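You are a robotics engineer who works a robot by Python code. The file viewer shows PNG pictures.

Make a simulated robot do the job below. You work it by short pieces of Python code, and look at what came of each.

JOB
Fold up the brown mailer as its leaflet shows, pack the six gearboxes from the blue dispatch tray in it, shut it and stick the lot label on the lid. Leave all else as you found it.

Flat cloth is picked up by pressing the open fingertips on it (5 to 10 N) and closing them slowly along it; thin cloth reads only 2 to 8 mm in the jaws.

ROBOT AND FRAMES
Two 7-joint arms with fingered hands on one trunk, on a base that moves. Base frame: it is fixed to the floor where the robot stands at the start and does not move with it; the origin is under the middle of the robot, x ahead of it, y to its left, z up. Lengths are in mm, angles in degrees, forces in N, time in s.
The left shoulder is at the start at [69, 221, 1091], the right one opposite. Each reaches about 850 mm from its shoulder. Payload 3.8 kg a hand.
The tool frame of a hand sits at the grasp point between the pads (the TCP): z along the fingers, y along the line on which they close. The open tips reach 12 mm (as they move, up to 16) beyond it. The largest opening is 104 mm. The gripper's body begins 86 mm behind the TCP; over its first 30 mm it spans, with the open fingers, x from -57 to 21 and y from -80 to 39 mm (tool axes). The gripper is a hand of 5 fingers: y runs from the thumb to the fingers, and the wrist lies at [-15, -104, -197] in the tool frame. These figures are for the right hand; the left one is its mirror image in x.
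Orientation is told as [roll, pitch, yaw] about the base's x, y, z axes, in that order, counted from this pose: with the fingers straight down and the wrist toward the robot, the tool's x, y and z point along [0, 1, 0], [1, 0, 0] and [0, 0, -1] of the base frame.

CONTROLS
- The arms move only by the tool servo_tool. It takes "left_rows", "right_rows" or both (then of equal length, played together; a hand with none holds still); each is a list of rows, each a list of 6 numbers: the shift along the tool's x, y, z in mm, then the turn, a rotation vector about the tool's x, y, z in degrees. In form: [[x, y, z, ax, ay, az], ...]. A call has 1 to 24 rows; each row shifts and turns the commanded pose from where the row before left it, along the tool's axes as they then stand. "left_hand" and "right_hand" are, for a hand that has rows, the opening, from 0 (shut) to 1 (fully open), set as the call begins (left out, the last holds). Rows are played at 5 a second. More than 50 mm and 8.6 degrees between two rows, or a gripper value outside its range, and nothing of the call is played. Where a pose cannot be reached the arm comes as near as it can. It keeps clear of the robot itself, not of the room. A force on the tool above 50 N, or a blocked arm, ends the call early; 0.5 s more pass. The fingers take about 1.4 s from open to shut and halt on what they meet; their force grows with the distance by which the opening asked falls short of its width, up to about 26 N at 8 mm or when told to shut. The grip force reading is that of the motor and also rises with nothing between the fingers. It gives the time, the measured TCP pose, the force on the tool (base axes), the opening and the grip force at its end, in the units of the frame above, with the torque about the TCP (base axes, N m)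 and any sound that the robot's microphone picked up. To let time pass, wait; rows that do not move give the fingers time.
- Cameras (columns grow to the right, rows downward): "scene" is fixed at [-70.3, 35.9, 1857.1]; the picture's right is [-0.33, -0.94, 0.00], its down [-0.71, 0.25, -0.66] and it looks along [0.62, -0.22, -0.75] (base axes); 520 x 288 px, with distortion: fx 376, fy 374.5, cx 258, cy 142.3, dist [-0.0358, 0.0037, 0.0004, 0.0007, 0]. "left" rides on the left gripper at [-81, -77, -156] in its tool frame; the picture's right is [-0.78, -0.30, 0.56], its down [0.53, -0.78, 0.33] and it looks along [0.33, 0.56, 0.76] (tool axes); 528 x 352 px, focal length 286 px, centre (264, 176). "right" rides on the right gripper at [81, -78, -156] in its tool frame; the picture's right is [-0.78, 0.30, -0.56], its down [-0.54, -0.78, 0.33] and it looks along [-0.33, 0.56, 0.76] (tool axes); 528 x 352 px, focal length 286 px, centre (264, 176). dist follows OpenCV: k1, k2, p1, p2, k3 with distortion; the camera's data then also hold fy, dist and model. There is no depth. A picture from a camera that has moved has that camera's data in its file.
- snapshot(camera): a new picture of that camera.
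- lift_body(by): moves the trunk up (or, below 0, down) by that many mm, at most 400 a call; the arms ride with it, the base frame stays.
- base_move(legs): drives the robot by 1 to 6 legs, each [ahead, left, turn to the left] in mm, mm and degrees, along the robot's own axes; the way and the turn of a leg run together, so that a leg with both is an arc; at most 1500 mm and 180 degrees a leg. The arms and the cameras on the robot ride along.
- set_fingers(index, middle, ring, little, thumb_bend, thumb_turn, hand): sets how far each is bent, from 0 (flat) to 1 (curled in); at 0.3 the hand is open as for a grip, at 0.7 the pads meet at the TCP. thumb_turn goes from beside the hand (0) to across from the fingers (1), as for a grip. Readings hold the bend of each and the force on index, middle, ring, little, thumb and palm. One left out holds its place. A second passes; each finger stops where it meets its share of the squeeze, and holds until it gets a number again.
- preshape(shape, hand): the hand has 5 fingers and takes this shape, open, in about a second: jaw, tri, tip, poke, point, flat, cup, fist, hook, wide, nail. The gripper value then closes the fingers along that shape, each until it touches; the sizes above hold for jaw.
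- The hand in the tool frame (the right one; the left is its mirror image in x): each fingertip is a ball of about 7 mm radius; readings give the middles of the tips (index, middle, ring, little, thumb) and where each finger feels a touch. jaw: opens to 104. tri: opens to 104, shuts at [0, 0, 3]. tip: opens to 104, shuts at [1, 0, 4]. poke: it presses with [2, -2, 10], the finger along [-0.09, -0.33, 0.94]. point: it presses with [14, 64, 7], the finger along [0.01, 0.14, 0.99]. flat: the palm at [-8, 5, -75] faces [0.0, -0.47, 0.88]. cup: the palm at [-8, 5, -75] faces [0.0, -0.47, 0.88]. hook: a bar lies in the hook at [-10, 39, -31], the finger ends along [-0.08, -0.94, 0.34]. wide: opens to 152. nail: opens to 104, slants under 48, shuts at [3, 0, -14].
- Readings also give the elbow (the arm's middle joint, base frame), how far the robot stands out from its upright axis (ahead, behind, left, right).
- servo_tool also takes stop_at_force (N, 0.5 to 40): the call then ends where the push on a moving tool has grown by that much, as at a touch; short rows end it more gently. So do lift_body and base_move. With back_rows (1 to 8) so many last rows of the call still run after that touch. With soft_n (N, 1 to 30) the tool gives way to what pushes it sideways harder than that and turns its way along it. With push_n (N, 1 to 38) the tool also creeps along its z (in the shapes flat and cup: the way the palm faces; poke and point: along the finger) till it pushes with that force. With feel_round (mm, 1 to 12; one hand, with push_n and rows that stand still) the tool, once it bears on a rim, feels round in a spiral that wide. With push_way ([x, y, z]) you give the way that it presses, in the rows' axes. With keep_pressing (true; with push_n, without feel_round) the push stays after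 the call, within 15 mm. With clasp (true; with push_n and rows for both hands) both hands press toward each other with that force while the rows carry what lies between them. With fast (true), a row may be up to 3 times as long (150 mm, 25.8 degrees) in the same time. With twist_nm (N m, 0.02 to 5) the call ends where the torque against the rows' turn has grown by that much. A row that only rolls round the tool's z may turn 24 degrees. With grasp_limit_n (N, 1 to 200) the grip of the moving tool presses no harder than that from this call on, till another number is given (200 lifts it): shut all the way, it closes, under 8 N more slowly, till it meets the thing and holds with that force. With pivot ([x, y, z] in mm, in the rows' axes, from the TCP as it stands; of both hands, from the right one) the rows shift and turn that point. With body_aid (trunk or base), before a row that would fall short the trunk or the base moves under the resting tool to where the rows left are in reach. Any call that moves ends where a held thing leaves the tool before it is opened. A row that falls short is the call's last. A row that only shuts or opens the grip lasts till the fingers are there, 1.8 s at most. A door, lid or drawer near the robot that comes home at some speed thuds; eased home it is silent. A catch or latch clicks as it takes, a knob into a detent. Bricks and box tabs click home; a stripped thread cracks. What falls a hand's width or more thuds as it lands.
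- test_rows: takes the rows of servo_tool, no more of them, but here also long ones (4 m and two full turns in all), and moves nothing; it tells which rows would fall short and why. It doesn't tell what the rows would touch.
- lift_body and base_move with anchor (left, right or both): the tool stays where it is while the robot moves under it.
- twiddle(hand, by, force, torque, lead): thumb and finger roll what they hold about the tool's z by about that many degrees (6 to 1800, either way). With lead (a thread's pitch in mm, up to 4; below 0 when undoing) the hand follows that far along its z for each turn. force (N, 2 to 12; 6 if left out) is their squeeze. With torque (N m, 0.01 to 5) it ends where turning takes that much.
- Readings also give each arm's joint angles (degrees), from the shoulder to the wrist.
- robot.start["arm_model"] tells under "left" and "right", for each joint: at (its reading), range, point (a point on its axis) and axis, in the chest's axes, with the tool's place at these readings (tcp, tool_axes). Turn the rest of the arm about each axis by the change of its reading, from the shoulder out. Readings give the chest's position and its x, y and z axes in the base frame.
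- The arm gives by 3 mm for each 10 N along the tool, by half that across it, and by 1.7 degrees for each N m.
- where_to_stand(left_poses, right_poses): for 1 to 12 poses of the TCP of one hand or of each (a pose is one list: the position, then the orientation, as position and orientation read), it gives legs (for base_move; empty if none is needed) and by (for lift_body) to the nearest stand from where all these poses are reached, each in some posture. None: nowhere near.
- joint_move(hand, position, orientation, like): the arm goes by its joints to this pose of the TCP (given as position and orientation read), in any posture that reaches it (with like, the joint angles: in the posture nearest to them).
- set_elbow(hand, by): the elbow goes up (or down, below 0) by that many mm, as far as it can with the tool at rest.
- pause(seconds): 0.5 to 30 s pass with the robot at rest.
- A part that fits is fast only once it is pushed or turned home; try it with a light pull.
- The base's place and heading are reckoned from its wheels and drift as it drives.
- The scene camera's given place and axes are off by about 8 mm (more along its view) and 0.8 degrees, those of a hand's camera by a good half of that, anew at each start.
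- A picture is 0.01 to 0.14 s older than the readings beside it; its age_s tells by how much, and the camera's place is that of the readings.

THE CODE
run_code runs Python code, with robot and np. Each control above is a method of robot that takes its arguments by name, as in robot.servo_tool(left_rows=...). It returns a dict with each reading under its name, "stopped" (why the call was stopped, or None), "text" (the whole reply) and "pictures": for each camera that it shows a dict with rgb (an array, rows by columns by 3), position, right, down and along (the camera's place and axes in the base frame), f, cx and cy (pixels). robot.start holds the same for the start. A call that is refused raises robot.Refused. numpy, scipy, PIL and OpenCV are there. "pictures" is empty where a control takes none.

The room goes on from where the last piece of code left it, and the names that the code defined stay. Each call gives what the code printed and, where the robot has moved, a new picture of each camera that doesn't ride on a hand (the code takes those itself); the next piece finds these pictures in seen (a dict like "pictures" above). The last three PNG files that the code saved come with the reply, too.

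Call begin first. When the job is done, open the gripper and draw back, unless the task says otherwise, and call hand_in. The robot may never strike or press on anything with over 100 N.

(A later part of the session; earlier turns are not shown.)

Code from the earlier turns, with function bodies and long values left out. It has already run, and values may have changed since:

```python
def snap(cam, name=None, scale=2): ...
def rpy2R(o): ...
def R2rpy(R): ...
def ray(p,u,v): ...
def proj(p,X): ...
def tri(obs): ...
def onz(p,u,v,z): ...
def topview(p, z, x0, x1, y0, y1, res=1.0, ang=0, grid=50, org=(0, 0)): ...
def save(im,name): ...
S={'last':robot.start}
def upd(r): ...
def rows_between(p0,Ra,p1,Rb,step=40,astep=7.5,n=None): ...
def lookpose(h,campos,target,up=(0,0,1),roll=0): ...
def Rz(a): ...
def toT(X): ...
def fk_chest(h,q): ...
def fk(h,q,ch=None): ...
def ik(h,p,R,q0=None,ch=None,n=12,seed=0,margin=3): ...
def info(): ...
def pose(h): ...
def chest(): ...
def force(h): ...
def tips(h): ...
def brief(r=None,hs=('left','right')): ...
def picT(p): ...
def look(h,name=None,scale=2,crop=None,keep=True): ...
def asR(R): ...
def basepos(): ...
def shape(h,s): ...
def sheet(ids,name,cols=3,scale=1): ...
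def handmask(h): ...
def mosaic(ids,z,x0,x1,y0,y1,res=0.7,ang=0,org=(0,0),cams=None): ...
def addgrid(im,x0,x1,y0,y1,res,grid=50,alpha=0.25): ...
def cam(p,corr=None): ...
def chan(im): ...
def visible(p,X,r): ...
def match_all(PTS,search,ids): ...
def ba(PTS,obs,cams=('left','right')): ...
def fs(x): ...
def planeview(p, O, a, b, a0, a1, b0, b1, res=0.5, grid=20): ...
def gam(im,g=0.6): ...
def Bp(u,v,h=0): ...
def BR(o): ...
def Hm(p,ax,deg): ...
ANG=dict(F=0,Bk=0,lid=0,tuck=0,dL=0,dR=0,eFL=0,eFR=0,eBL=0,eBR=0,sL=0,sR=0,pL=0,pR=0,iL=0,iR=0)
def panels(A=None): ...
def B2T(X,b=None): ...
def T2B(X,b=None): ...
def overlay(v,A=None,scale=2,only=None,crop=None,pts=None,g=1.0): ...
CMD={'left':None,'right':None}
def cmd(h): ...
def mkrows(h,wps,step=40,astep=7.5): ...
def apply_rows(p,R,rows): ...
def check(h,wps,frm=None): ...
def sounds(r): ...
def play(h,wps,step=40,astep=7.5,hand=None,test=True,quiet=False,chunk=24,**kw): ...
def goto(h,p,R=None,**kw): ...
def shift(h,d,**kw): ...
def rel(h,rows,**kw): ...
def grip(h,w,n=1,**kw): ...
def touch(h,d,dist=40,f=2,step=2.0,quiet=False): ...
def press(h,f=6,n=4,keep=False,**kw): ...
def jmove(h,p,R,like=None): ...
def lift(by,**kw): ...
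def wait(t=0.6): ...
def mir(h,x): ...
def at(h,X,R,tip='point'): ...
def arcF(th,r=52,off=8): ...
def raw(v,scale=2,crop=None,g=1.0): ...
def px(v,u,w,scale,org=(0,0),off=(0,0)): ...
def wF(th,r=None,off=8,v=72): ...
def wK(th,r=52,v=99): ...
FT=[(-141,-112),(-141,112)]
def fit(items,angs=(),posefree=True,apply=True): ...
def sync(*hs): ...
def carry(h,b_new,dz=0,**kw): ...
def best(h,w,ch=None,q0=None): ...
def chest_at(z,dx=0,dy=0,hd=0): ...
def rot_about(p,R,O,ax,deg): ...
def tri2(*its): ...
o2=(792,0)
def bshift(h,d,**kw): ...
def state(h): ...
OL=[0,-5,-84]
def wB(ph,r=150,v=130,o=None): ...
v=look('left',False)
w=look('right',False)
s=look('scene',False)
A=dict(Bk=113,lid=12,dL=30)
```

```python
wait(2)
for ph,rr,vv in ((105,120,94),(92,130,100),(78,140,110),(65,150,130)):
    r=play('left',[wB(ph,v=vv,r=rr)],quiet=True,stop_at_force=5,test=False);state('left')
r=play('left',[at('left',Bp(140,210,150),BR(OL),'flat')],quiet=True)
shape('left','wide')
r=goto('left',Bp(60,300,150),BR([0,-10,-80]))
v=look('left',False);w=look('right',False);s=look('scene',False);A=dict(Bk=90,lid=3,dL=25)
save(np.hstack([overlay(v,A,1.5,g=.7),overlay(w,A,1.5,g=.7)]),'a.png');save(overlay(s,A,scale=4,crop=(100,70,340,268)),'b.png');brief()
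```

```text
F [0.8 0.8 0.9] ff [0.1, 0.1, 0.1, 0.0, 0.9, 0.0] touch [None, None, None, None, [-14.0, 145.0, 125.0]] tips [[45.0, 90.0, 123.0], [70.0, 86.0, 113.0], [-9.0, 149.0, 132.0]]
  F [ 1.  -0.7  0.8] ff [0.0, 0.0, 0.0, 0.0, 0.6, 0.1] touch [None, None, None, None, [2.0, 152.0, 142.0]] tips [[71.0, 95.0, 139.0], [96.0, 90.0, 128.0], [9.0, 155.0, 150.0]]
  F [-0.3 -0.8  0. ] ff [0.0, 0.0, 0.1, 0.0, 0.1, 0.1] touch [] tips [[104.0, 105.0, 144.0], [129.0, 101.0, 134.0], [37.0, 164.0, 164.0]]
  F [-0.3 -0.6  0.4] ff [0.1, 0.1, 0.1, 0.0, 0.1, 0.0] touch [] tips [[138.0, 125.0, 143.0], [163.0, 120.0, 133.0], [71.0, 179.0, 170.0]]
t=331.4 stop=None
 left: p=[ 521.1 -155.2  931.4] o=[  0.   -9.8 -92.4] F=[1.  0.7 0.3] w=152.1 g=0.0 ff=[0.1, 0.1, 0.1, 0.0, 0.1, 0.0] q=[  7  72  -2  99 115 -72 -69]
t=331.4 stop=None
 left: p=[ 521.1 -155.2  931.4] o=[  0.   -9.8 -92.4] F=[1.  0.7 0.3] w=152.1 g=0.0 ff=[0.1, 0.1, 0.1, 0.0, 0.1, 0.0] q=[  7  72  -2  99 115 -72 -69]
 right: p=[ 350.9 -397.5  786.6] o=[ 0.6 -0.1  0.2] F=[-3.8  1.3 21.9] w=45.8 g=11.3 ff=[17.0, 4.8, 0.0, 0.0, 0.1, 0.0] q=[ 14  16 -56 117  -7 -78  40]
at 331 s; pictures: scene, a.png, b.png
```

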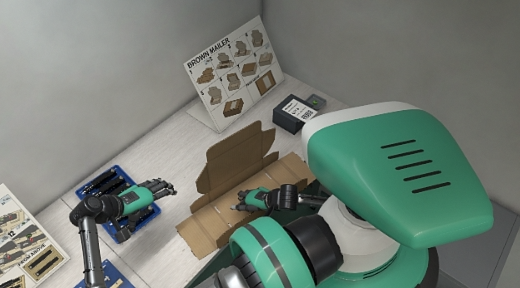

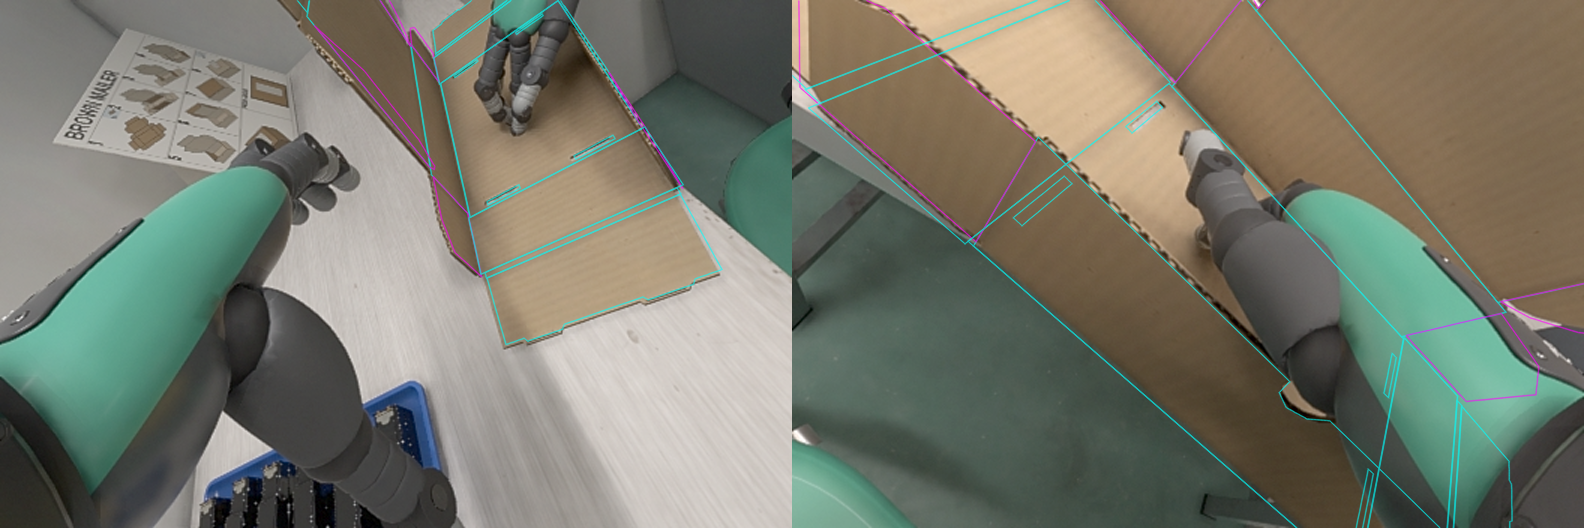

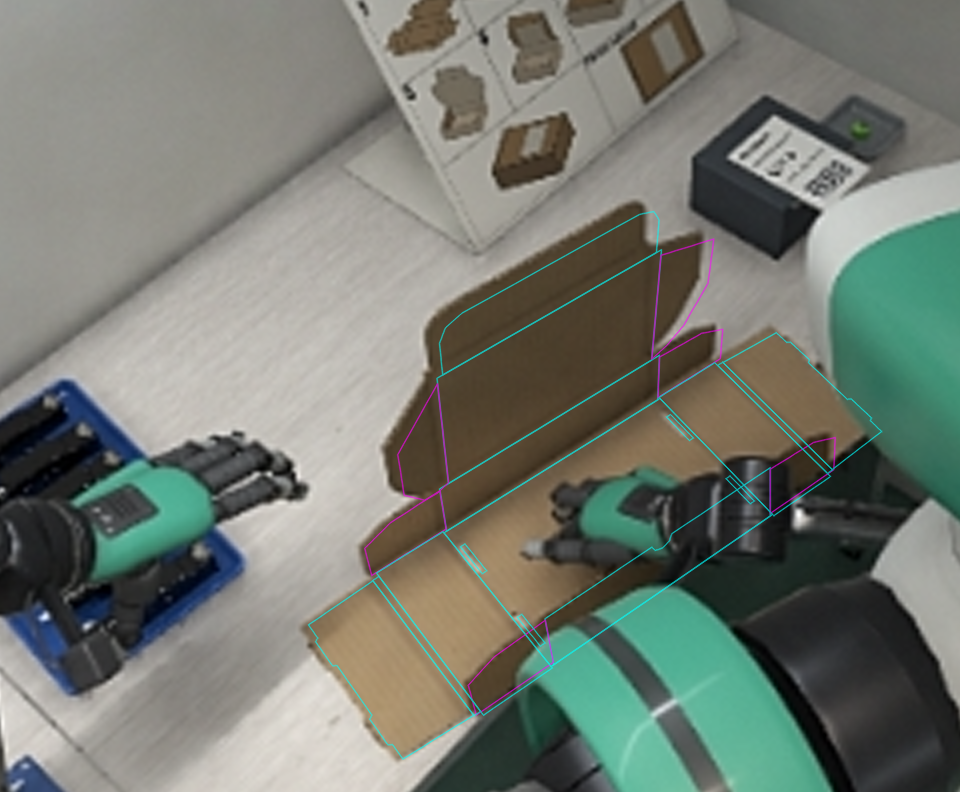

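```python
so2=(100,70);ANG.update(Bk=88,lid=1,dL=17,dR=2)
fit([(px(v,594,147,1.5),'base',(-41,109)),(px(v,503,194,1.5),'base',(41,109)),(px(w,1149,115,1.5,off=o2),'base',(41,109)),(px(v,481,276,1.5),'eBL',(80,185)),(px(v,449,252,1.5),'eBL',(123,185)),(px(v,303,30,1.5),'lid',(291,104)),(px(v,350,86,1.5),'dL',(265,160)),(px(w,1000,113,1.5,off=o2),'F',FT),(px(w,1200,281,1.5,off=o2),'F',FT),(px(w,1503,303,1.5,off=o2),'Bk',(141.5,-106)),(px(s,702,233,4,so2),'dR',(265,-160)),(px(s,384,446,4,so2),'dL',(265,160))],['F','Bk','lid','dL'])
save(np.hstack([overlay(v,None,1.5,g=.7),overlay(w,None,1.5,g=.7)]),'a.png')
```

```text
fit {'c': array([ 398.8, -435.6]), 'a': -12.494551559441017} {'F': 97.7, 'Bk': 87.2, 'lid': 5.4, 'dL': 17.2} res [0.9 0.6 2.  0.5 1.6 6.3 1.3 7.5 4.3 2.2 2.5 0.6]
at 331 s; pictures: a.png
```

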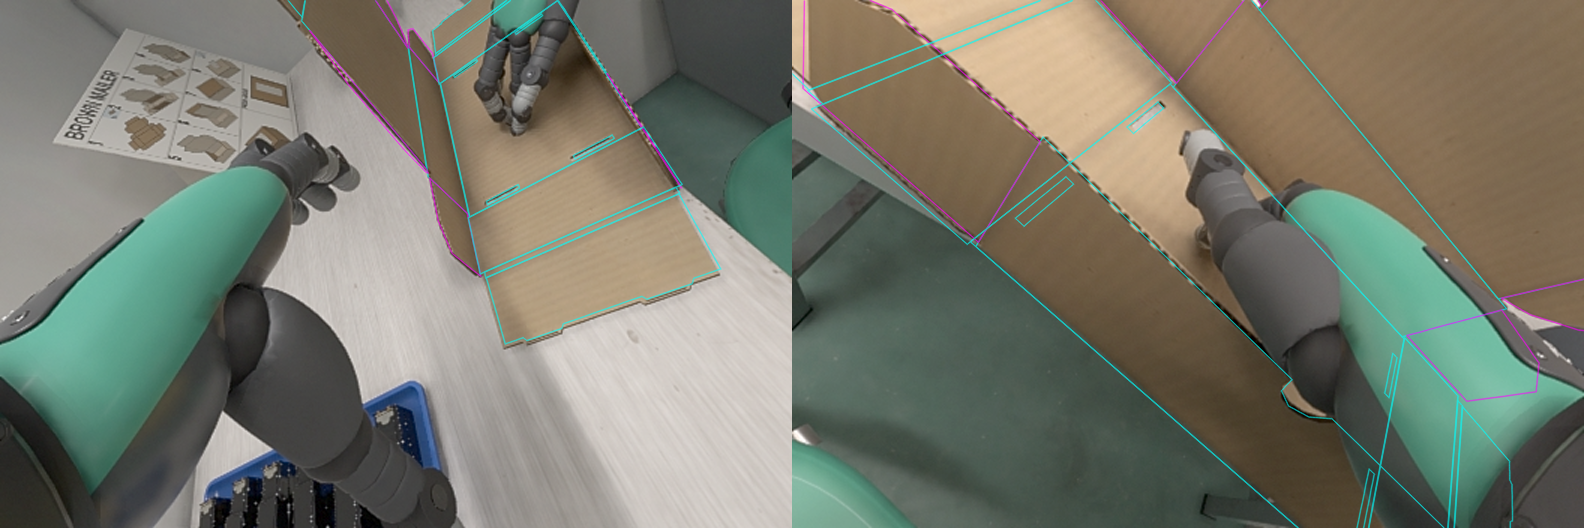

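```python
def wD(psi,s,h=166,beta=None):
    b=np.radians(psi if beta is None else beta)
    return (Bp(75-s*np.sin(b),104+s*np.cos(b),h),BR([-80,0,psi]))
shape('left','jaw')
path=[wD(10,110),wD(14,22)]+[wD(p,22,beta=p+10) for p in(-10,-30,-48)]
print(check('left',path))
for w_ in path[0],path[1],path[-1]:print(best('left',w_))
```

```text
(True, 'every row is in reach\nleft fingertips at the last pose, as now bent (base frame): [[663.0, -50.0, 952.0], [664.0, -48.0, 935.0], [668.0, -43.0, 919.0], [675.0, -22.0, 907.0], [561.0, 9.0, 947.0]]')
(28, [-30, 49, 15, 116, 135, -24, -6])
(7, [-16, 57, -9, 122, 157, 1, -28])
(25, [40, 35, -26, 61, 124, -90, -9])
at 333 s; pictures: scene
```

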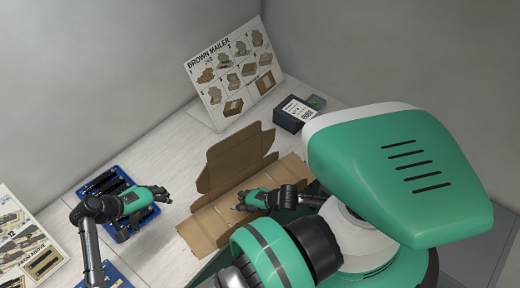

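```python
r=play('left',[(Bp(50,290,170),BR([-80,0,10]))],hand=0.42)
r=play('left',[wD(12,85)])
v=look('left',False);save(overlay(v,None,2,g=.7),'a.png')
r=play('left',[wD(14,24)],step=12,stop_at_force=2.5)
v=look('left',False);save(overlay(v,None,2,g=.7),'b.png');state('left')
```

```text
t=338.8 stop=None
 left: p=[ 510.2 -163.5  951.6] o=[-79.8  -0.1  -2.4] F=[-0.8  0.6  0.2] w=43.2 g=0.1 ff=[0.1, 0.1, 0.0, 0.0, 0.1, 0.1] q=[-34  47  26 109 140 -37  -8]
t=340.0 stop=None
 left: p=[ 496.7 -263.8  947.5] o=[-79.8  -0.1  -0.6] F=[-0.1 -0.7  0. ] w=43.2 g=0.1 ff=[0.0, 0.1, 0.1, 0.0, 0.0, 0.0] q=[-29  51  10 120 134 -16  -5]
t=342.8 stop=None
 left: p=[ 493.7 -327.2  946. ] o=[-79.9   0.    1.5] F=[-0.4 -0.3  0.2] w=43.2 g=0.0 ff=[0.0, 0.0, 0.1, 0.0, 0.1, 0.0] q=[-17  57  -8 123 131   1  -1]
  F [-0.4 -0.4  0.2] ff [0.0, 0.0, 0.1, 0.0, 0.1, 0.0] touch [] tips [[97.0, 128.0, 171.0], [98.0, 131.0, 154.0], [40.0, 116.0, 164.0]]
at 343 s; pictures: scene, a.png, b.png
```

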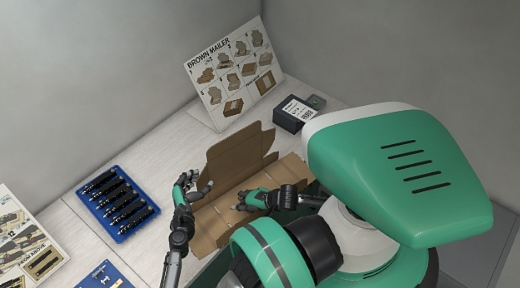

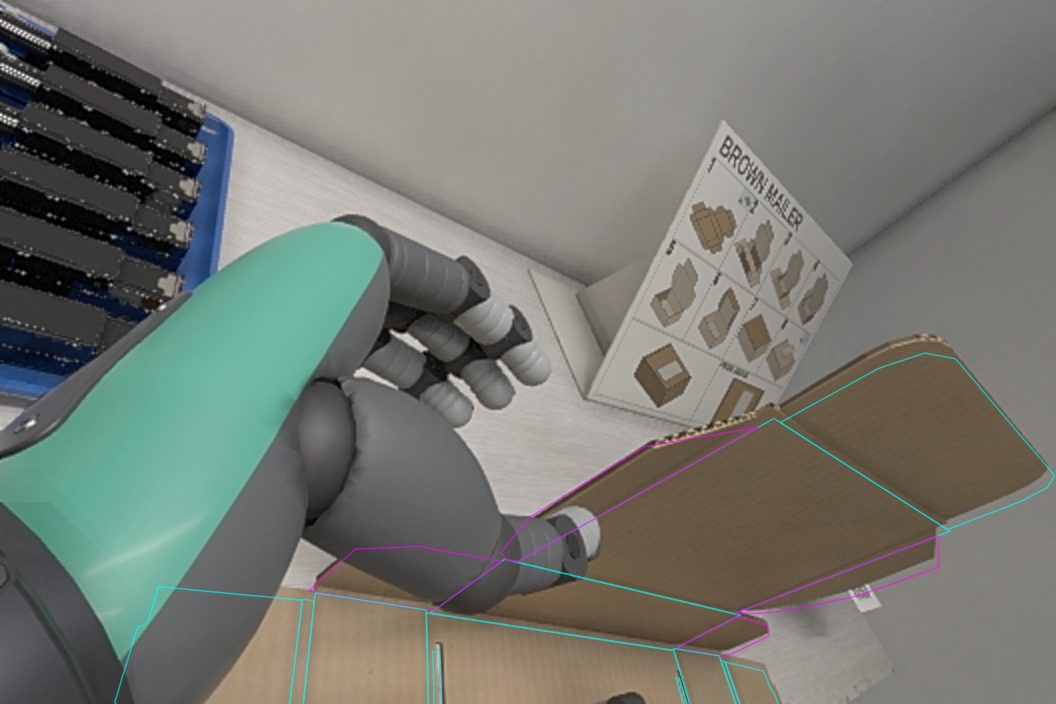

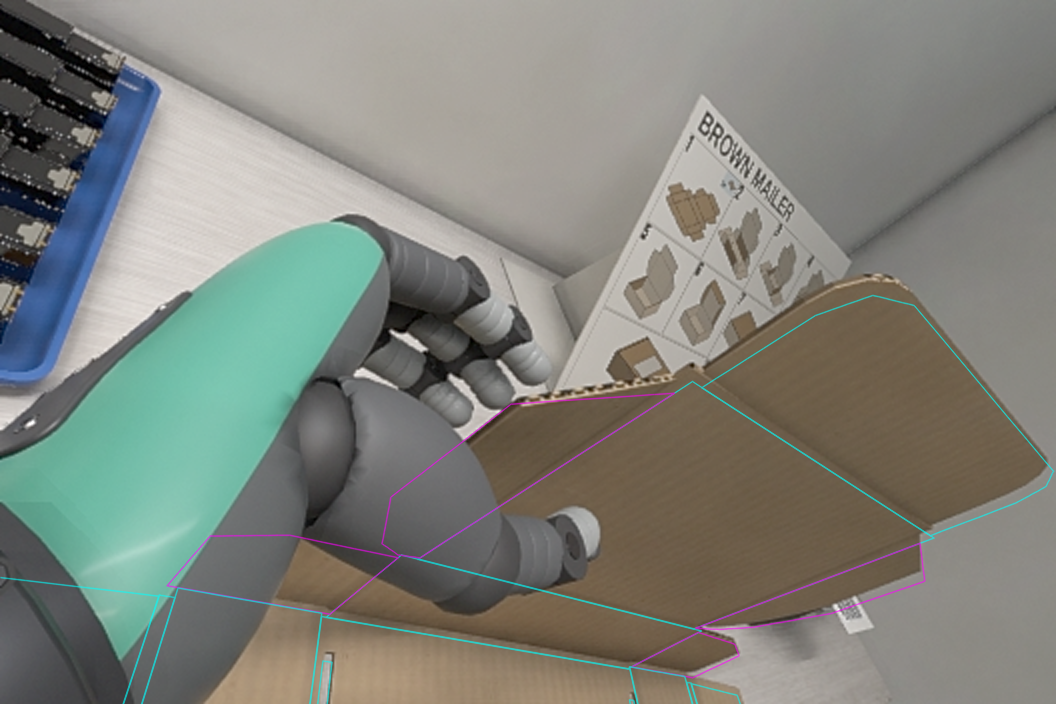

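```python
def wD(psi,s,h=166,beta=None):
    b=np.radians(psi if beta is None else beta)
    return (Bp(80-s*np.sin(b),104+s*np.cos(b),h),BR([-80,0,psi]))
r=play('left',[wD(14,22,beta=20)],quiet=True)
r=grip('left',0,4,grasp_limit_n=12);state('left')
for p in (0,-15,-30,-40,-48):
    r=play('left',[wD(p,22,beta=p+12)],quiet=True,test=False,stop_at_force=6);state('left')
v=look('left',False);s=look('scene',False);A=dict(lid=2,dL=-35)
save(overlay(v,A,2,g=.7),'a.png');save(overlay(s,A,scale=4,crop=(100,70,340,268)),'b.png');brief()
```

```text
F [ 1.2 -0.2 -0.1] ff [5.5, 2.0, 4.3, 0.5, 11.5, 0.1] touch [[72.0, 117.0, 171.0], [71.0, 121.0, 155.0], [69.0, 126.0, 138.0], [64.0, 141.0, 125.0], [68.0, 120.0, 166.0]] tips [[77.0, 119.0, 171.0], [76.0, 123.0, 154.0], [63.0, 117.0, 166.0]]
  F [ 1.  -0.6 -0.4] ff [6.6, 2.2, 3.7, 0.0, 11.8, 0.0] touch [[75.0, 117.0, 171.0], [75.0, 120.0, 154.0], [73.0, 126.0, 138.0], None, [70.0, 121.0, 165.0]] tips [[80.0, 117.0, 170.0], [79.0, 122.0, 154.0], [65.0, 119.0, 166.0]]
  F [ 1.3 -1.9 -0.1] ff [7.4, 2.6, 3.3, 0.0, 12.5, 0.0] touch [[80.0, 118.0, 171.0], [80.0, 122.0, 155.0], [79.0, 129.0, 138.0], None, [76.0, 123.0, 166.0]] tips [[84.0, 118.0, 170.0], [84.0, 121.0, 156.0], [71.0, 124.0, 166.0]]
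  F [ 0.9 -3.7  0. ] ff [7.7, 2.7, 3.2, 0.0, 12.2, 0.1] touch [[83.0, 117.0, 171.0], [84.0, 120.0, 156.0], [86.0, 128.0, 138.0], None, [82.0, 123.0, 165.0]] tips [[88.0, 116.0, 171.0], [88.0, 119.0, 156.0], [76.0, 125.0, 166.0]]
  F [ 0.6 -3.2  0. ] ff [8.2, 3.0, 3.3, 0.0, 12.9, 0.0] touch [[87.0, 116.0, 172.0], [88.0, 119.0, 156.0], [91.0, 126.0, 137.0], None, [87.0, 122.0, 166.0]] tips [[92.0, 113.0, 171.0], [92.0, 117.0, 155.0], [81.0, 125.0, 166.0]]
  F [ 0.5 -1.   0.6] ff [8.2, 2.2, 3.0, 0.0, 12.9, 0.1] touch [[88.0, 116.0, 171.0], [89.0, 119.0, 155.0], [94.0, 126.0, 138.0], None, [90.0, 124.0, 166.0]] tips [[93.0, 114.0, 170.0], [95.0, 116.0, 155.0], [85.0, 126.0, 165.0]]
t=350.3 stop=None
 left: p=[ 515.9 -337.5  946.1] o=[-80.    0.1 -60.2] F=[ 0.3 -1.1  0.6] w=0.1 g=10.9 ff=[8.2, 2.2, 3.0, 0.0, 12.9, 0.1] q=[ 43  37 -32  60 129 -88 -11]
 right: p=[ 351.7 -398.4  786.1] o=[0.6 0.  0.3] F=[-4.6  0.4 21.4] w=45.5 g=11.2 ff=[15.3, 5.7, 0.1, 0.1, 0.0, 0.0] q=[ 14  16 -56 117  -7 -78  40]
at 350 s; pictures: scene, a.png, b.png
```

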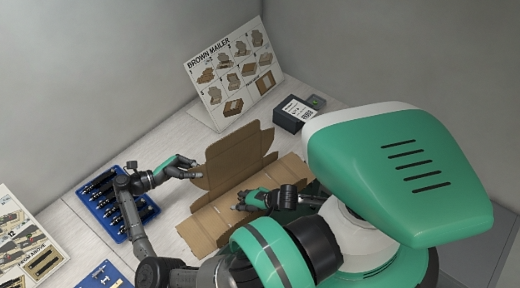

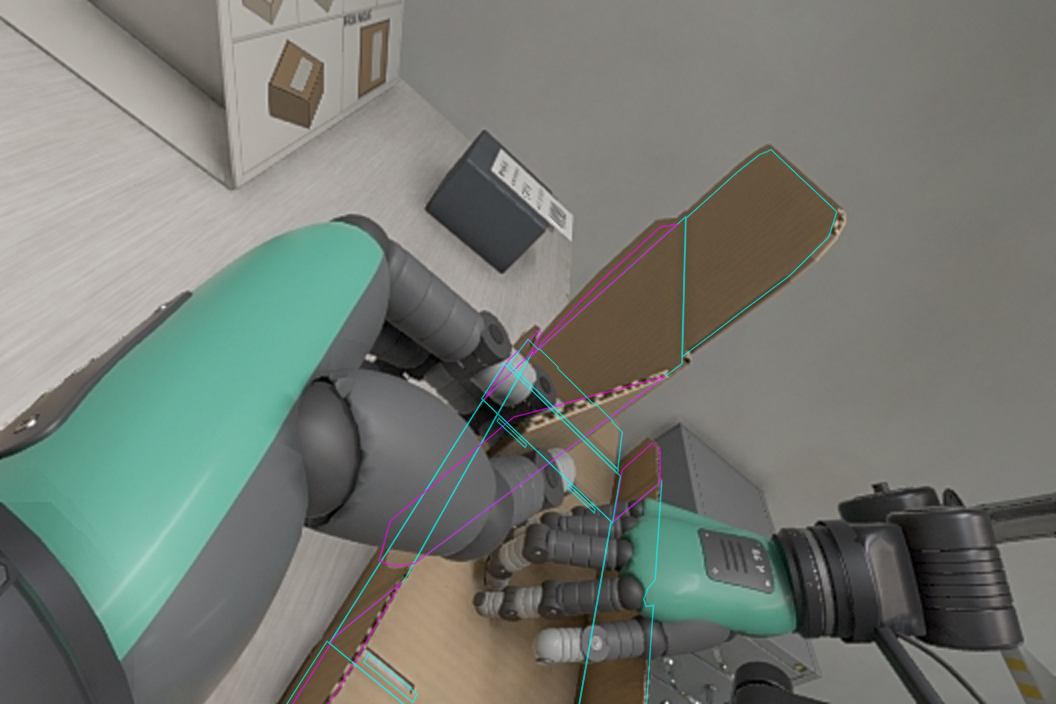

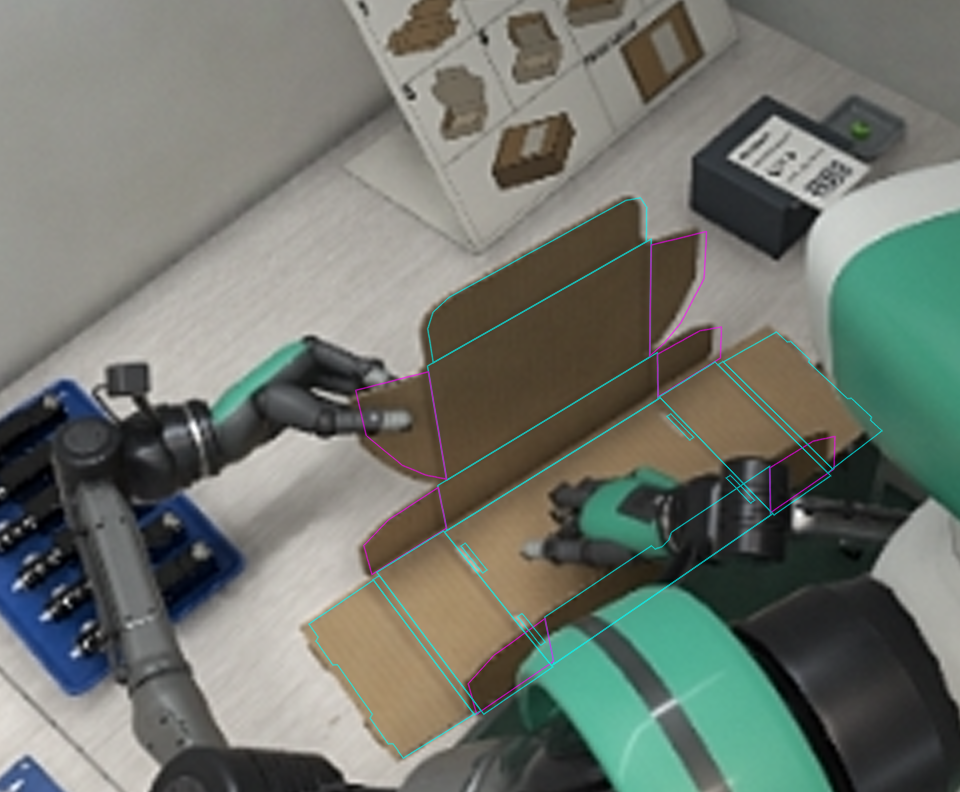

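```python
wait(2)
r=play('left',[wD(p,22,beta=p+10) for p in(-35,-22,-14)],quiet=True,test=False)
r=grip('left',0.42,4)
r=play('left',[wD(-10,60,beta=-5),wD(-10,110,beta=-5)],step=20)
v=look('left',False);s=look('scene',False);A=dict(lid=2,dL=-5)
save(overlay(v,A,2,g=.7),'a.png');save(overlay(s,A,scale=4,crop=(100,70,340,268)),'b.png')
```

```text
t=357.7 stop=None
 left: p=[ 534.4 -247.8  947.9] o=[-80.    0.  -22.6] F=[ 0.2  0.2 -1.1] w=42.1 g=0.0 ff=[0.1, 0.0, 0.0, 0.0, 0.1, 0.0] q=[ -1  55  -3  93 140 -50  -8]
at 358 s; pictures: scene, a.png, b.png
```

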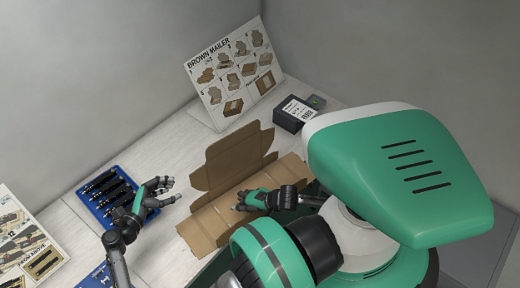

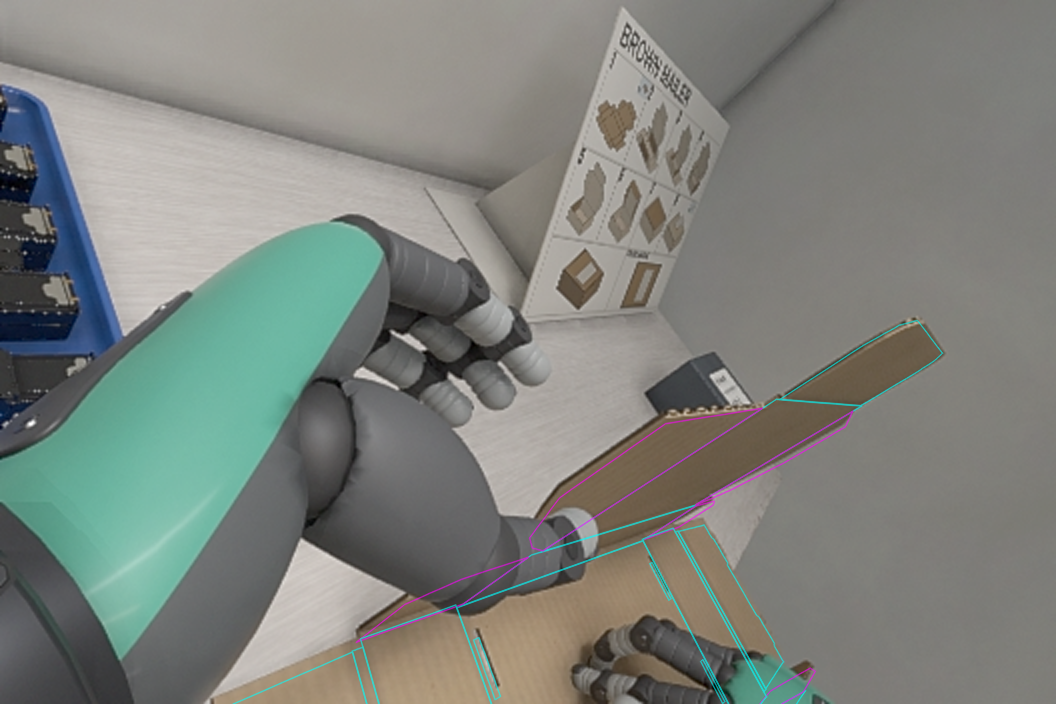

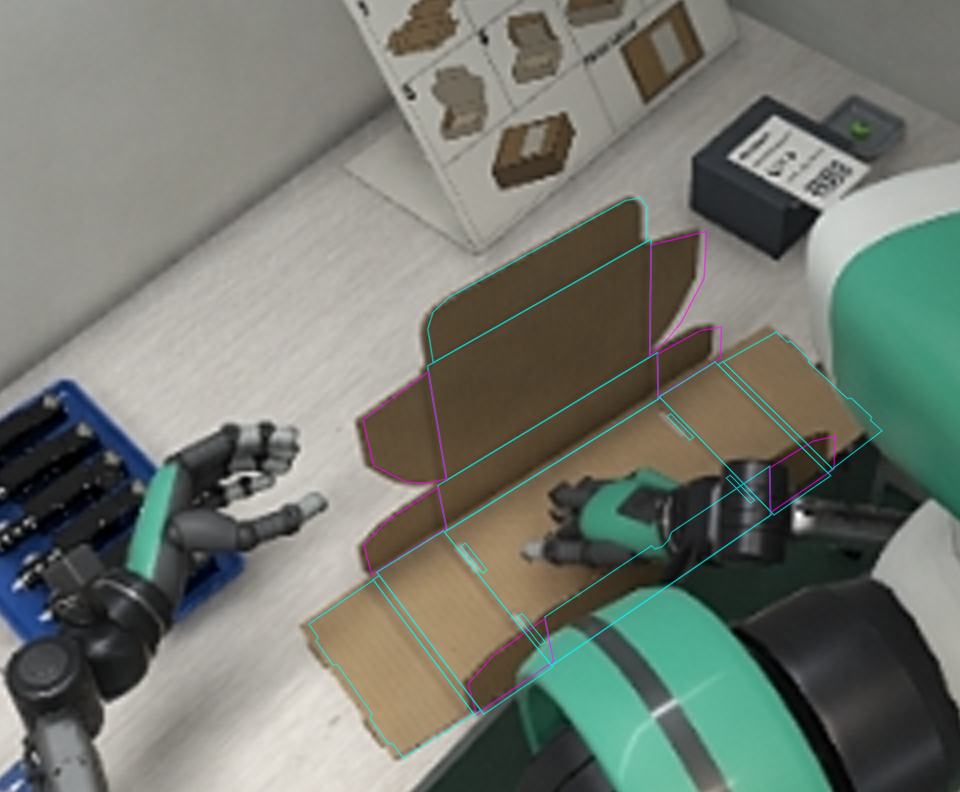

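```python
ANG.update(lid=2,dL=-7)
r=play('left',[(Bp(60,290,170),BR([-80,0,-10]))],quiet=True)
r=play('left',[(Bp(60,310,150),BR([0,-20,-90]))],quiet=True)
shape('left','point');wait()
def wE(h,fb,al,s=58,hh=33,off=8,u0=None):
    sg=1 if h=='left' else -1;a=np.radians(al);u0=u0 or 76.5
    u=fb*(u0-s*np.sin(a)+off*np.cos(a));v=sg*(112.5+s*np.cos(a)+off*np.sin(a))
    return at(h,Bp(u,v,hh),BR([0,-20,-90*sg]),'point')
def ear(h,fb,amax=112,u0=None):
    sg=1 if h=='left' else -1
    o=BR([0,-20,-90*sg])
    play(h,[at(h,Bp(fb*97,sg*215,75),o),at(h,Bp(fb*97,sg*205,33),o)],quiet=True)
    r=play(h,[wE(h,fb,0,off=18,u0=u0)],step=12,stop_at_force=3,quiet=True)
    if r['stopped']:return r
    for al in ([0,15,30],[45,60,75],[90,100,amax]):
        r=play(h,[wE(h,fb,a,u0=u0) for a in al],quiet=True,test=False,stop_at_force=5);state(h)
        if r['stopped']:return r
    wait(1.5);VV.append(look(h,False))
    r=play(h,[wE(h,fb,a,u0=u0) for a in (95,80,65)]+[at(h,Bp(fb*25,sg*200,60),o)],quiet=True,test=False)
    return r
VV=[]
r=ear('left',1,u0=78)
v=look('left',False);s=look('scene',False);A=dict(eBL=85)
save(np.hstack([overlay(VV[-1],dict(eBL=112),1.5,g=.7),overlay(v,A,1.5,g=.7)]),'a.png');save(overlay(s,A,scale=4,crop=(100,70,340,268)),'b.png')
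```

```text
F [ 0.8 -0.1 -0.2] ff [0.9, 0.0, 0.0, 0.1, 0.0, 0.0] touch [[50.0, 160.0, 29.0], None, None, None, None] tips [[55.0, 167.0, 33.0], [78.0, 251.0, 63.0], [50.0, 206.0, 48.0]]
  F [-1.1  0.8  0.2] ff [0.5, 0.0, 0.0, 0.0, 0.1, 0.0] touch [[19.0, 127.0, 31.0], None, None, None, None] tips [[25.0, 135.0, 34.0], [48.0, 220.0, 63.0], [20.0, 175.0, 49.0]]
  F [-0.1  1.3  0.4] ff [0.6, 0.0, 0.1, 0.1, 0.0, 0.1] touch [[25.0, 90.0, 31.0], None, None, None, None] tips [[22.0, 99.0, 33.0], [46.0, 184.0, 63.0], [18.0, 138.0, 48.0]]
at 377 s; pictures: scene, a.png, b.png
```

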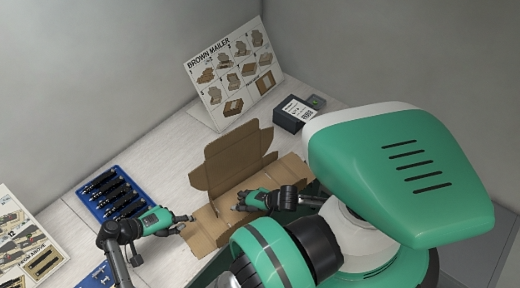

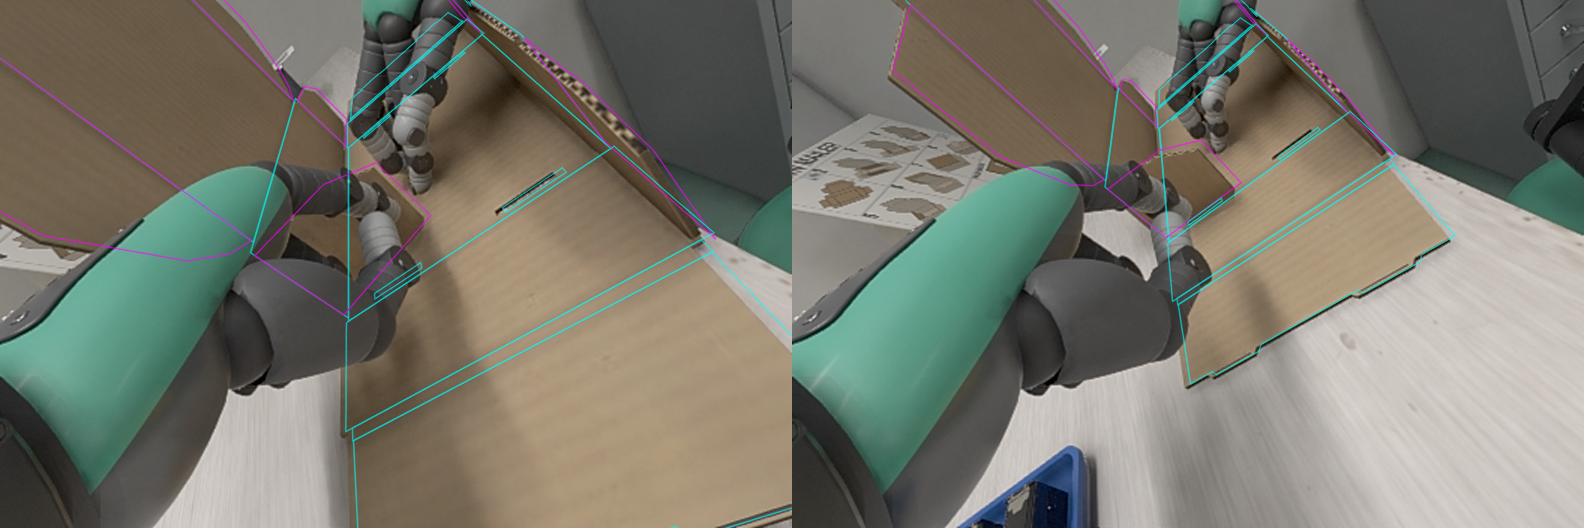

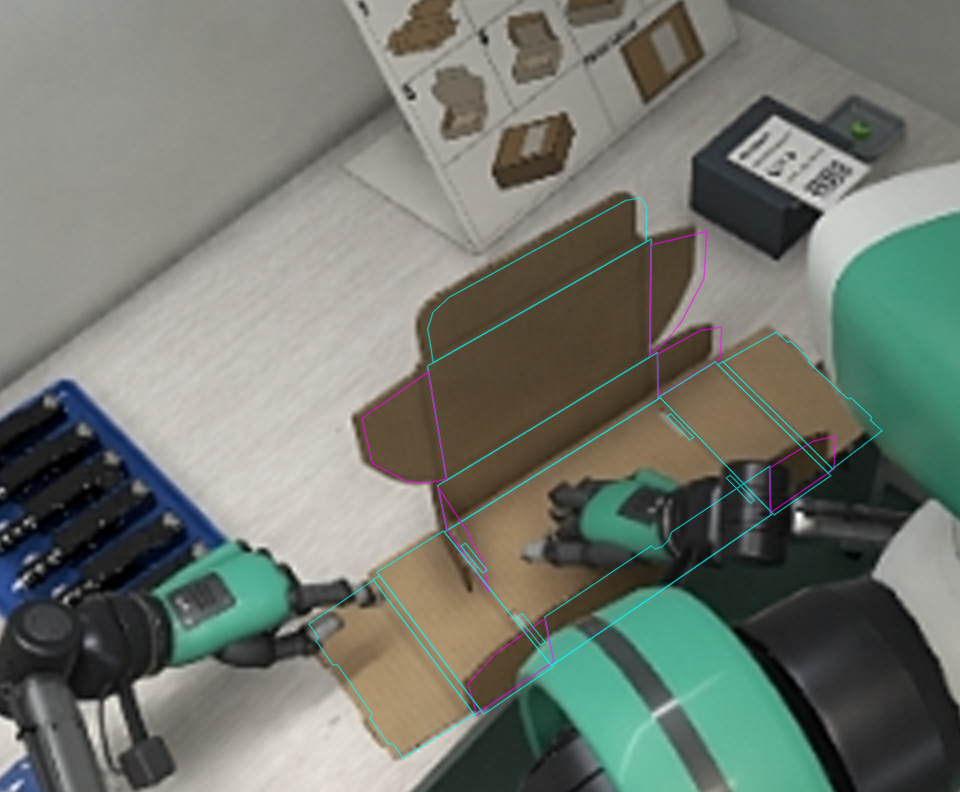

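```python
ANG['eBL']=75
fit([(px(v,1200,147,1.5,off=o2),'eBL',(123,185)),(px(v,1235,196,1.5,off=o2),'eBL',(80,185)),(px(s,470,592,4,so2),'eBL',(80,185))],['eBL','Bk'],posefree=False)
CMD['right']=None
r=shift('right',[0,0,40],quiet=True);sync('right')
def holdF(u=10,v=-35,f=16):
    play('right',[at('right',Bp(u,v,45),BR([0,3,8]),'mid'),at('right',Bp(u,v,22),BR([0,3,8]),'mid')],step=25,quiet=True)
    touch('right',[0,0,-1],24,f=3,step=2,quiet=True)
    return press('right',f,n=5,keep=True)
r=holdF();state('right')
v=look('left',False);w=look('right',False)
save(np.hstack([overlay(v,None,1.5,g=.7),overlay(w,None,1.5,g=.7)]),'a.png')
```

```text
fit {'c': array([ 398.8, -435.6]), 'a': -12.494551559441017} {'eBL': 74.1, 'Bk': 86.8} res [2.6 4.  1.3]
t=384.3 stop=None
 right: p=[ 337.7 -453.7  786. ] o=[ 0.1  0.7 -4.5] F=[-4.5 -0.  14.4] w=45.3 g=6.9 ff=[8.3, 5.4, 0.0, 0.0, 0.0, 0.0] q=[ 10  22 -50 122  -5 -78  40]
  F [-4.4 -1.  14.4] ff [8.3, 5.4, 0.0, 0.0, 0.0, 0.0] touch [[15.0, -19.0, 4.0], [12.0, -32.0, 3.0], None, None, None] tips [[14.0, -19.0, 7.0], [10.0, -36.0, 11.0], [-5.0, 17.0, 52.0]]
at 384 s; pictures: scene, a.png
```

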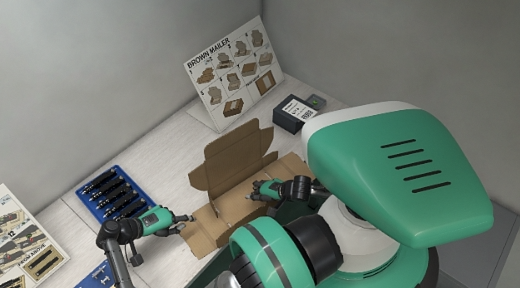

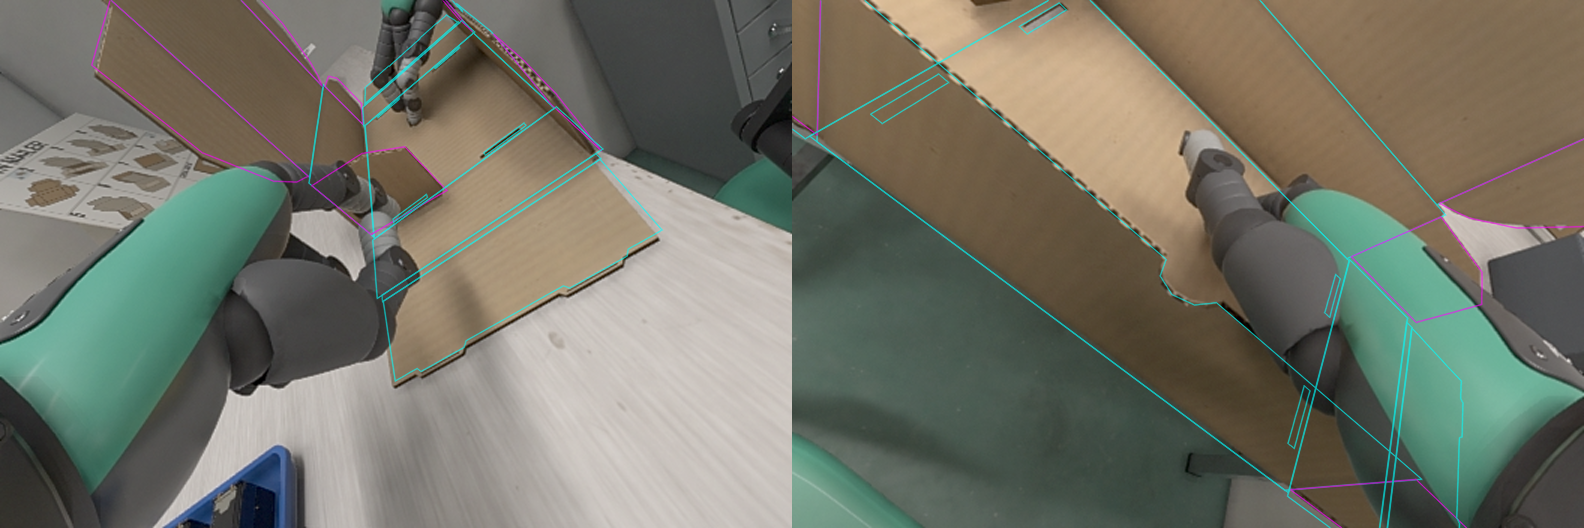

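```python
def ear2(h,fb,a0,amax,u0=None):
    sg=1 if h=='left' else -1;o=BR([0,-20,-90*sg])
    r=play(h,[wE(h,fb,a0,off=20,u0=u0)],quiet=True)
    for al in (np.arange(a0,100,12),[105,115,125,amax]):
        r=play(h,[wE(h,fb,a,u0=u0) for a in al if a<=amax],quiet=True,test=False,stop_at_force=5);state(h)
        if r['stopped']:return r
    wait(1.5);VV.append(look(h,False))
    return play(h,[wE(h,fb,a,u0=u0) for a in (115,100,85,70)]+[at(h,Bp(fb*25,sg*200,60),o)],quiet=True,test=False)
r=ear2('left',1,70,131,u0=78)
o=BR([0,-20,-90])
r=play('left',[at('left',Bp(-40,150,60),o),at('left',Bp(-45,98,55),o)],quiet=True)
for u in (-60,-65,-70,-73):
    r=play('left',[at('left',Bp(u,98,55),o)],quiet=True,test=False,stop_at_force=4);state('left')
r=play('left',[at('left',Bp(-45,98,55),o),at('left',Bp(-30,170,70),o),at('left',Bp(-10,200,70),o)],quiet=True)
v=look('left',False);w=look('right',False);A=dict(eBL=92,F=88)
save(np.hstack([overlay(v,A,1.5,g=.7),overlay(w,A,1.5,g=.7)]),'a.png')
```

```text
F [-0.8 -0.1 -1.1] ff [0.3, 0.0, 0.0, 0.0, 0.1, 0.0] touch [] tips [[19.0, 118.0, 32.0], [43.0, 202.0, 63.0], [15.0, 156.0, 48.0]]
  F [-0.1  1.  -0.7] ff [0.8, 0.0, 0.0, 0.0, 0.0, 0.1] touch [[33.0, 73.0, 31.0], None, None, None, None] tips [[29.0, 80.0, 33.0], [53.0, 166.0, 62.0], [25.0, 120.0, 48.0]]
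  F [-0.4 -0.9  0.3] ff [0.0, 0.1, 0.0, 0.0, 0.5, 0.0] touch [None, None, None, None, [-70.0, 159.0, 61.0]] tips [[-60.0, 99.0, 58.0], [-36.0, 184.0, 87.0], [-64.0, 138.0, 73.0]]
  F [ 0.   0.3 -0.2] ff [0.2, 0.1, 0.0, 0.1, 0.3, 0.0] touch [] tips [[-64.0, 98.0, 57.0], [-40.0, 183.0, 87.0], [-68.0, 138.0, 73.0]]
  F [0.1 1.  0.3] ff [0.4, 0.0, 0.1, 0.0, 0.2, 0.0] touch [[-76.0, 97.0, 59.0], None, None, None, None] tips [[-69.0, 98.0, 58.0], [-46.0, 183.0, 87.0], [-74.0, 137.0, 73.0]]
  F [1.4 1.2 0.7] ff [0.7, 0.0, 0.0, 0.0, 0.2, 0.1] touch [[-77.0, 100.0, 55.0], None, None, None, None] tips [[-71.0, 99.0, 57.0], [-48.0, 184.0, 86.0], [-76.0, 139.0, 72.0]]
at 399 s; pictures: scene, a.png
```

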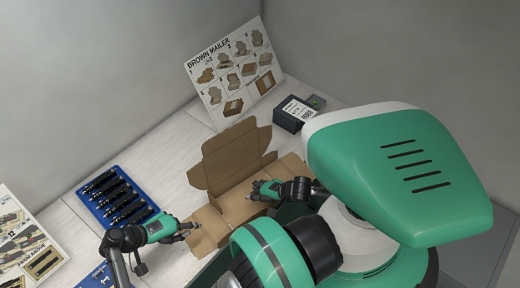

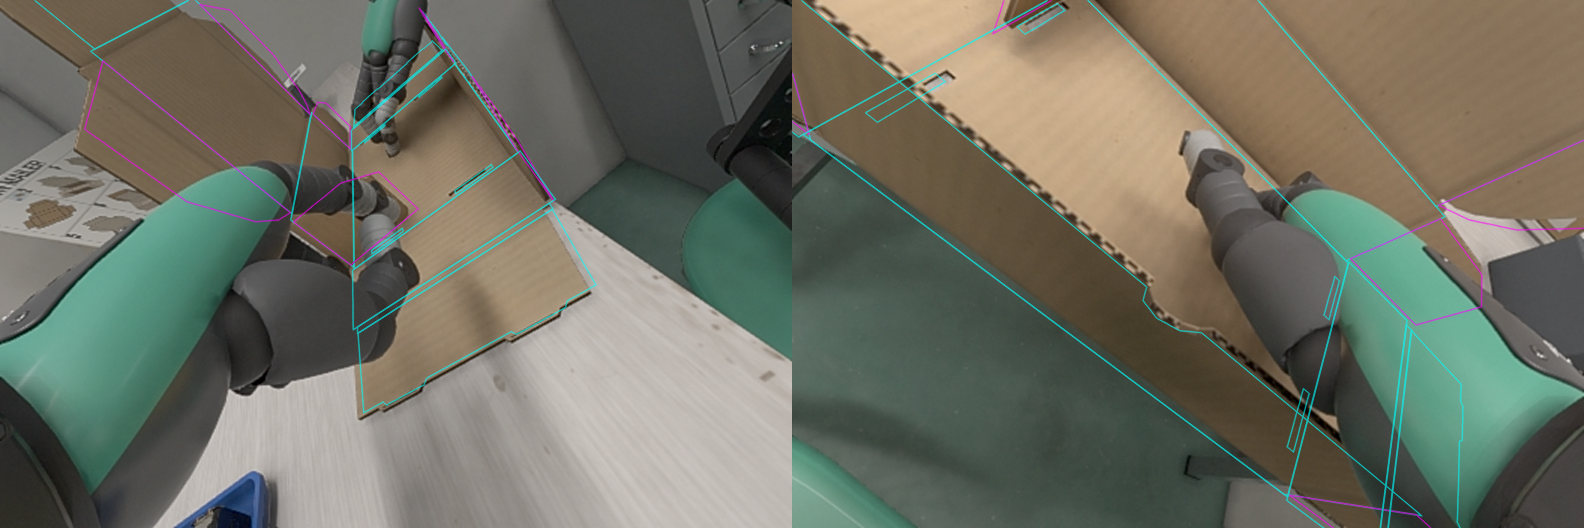

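```python
def ear(h,fb,amax=131,u0=None):
    sg=1 if h=='left' else -1
    o=BR([0,-20,-90*sg])
    play(h,[at(h,Bp(fb*20,sg*225,95),o),at(h,Bp(fb*97,sg*220,85),o),at(h,Bp(fb*97,sg*208,33),o)],quiet=True)
    r=play(h,[wE(h,fb,0,off=18,u0=u0)],step=12,stop_at_force=3,quiet=True)
    if r['stopped']:return r
    for al in ([0,15,30],[45,60,75],[90,105,120,amax]):
        r=play(h,[wE(h,fb,a,u0=u0) for a in al],quiet=True,test=False,stop_at_force=5);state(h)
        if r['stopped']:return r
    wait(1.5);VV.append(look(h,False))
    return play(h,[wE(h,fb,a,u0=u0) for a in (115,100,85,70)]+[at(h,Bp(fb*25,sg*200,60),o)],quiet=True,test=False)
r=ear('left',-1)
r=play('left',[(Bp(0,250,130),BR([0,5,-90]))],quiet=True)
v=look('left',False);w=look('right',False);s=look('scene',False);ANG.update(eBL=93,eFL=93,F=90,Bk=84)
save(np.hstack([overlay(v,None,1.5,g=.7),overlay(w,None,1.5,g=.7)]),'a.png');save(overlay(s,None,scale=4,crop=(100,70,340,268)),'b.png')
```

```text
F [-1.2  0.5 -0.8] ff [0.8, 0.0, 0.1, 0.0, 0.0, 0.1] touch [[-52.0, 166.0, 33.0], None, None, None, None] tips [[-57.0, 169.0, 34.0], [-32.0, 254.0, 64.0], [-61.0, 208.0, 50.0]]
  F [-1.8  1.3 -0.2] ff [1.4, 0.0, 0.1, 0.1, 0.0, 0.1] touch [[-20.0, 127.0, 34.0], None, None, None, None] tips [[-24.0, 135.0, 36.0], [2.0, 221.0, 65.0], [-27.0, 175.0, 51.0]]
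  F [ 0.8  1.2 -0.2] ff [1.0, 0.1, 0.1, 0.0, 0.0, 0.0] touch [[-33.0, 75.0, 30.0], None, None, None, None] tips [[-28.0, 81.0, 33.0], [-5.0, 166.0, 63.0], [-33.0, 121.0, 48.0]]
at 414 s; pictures: scene, a.png, b.png
```

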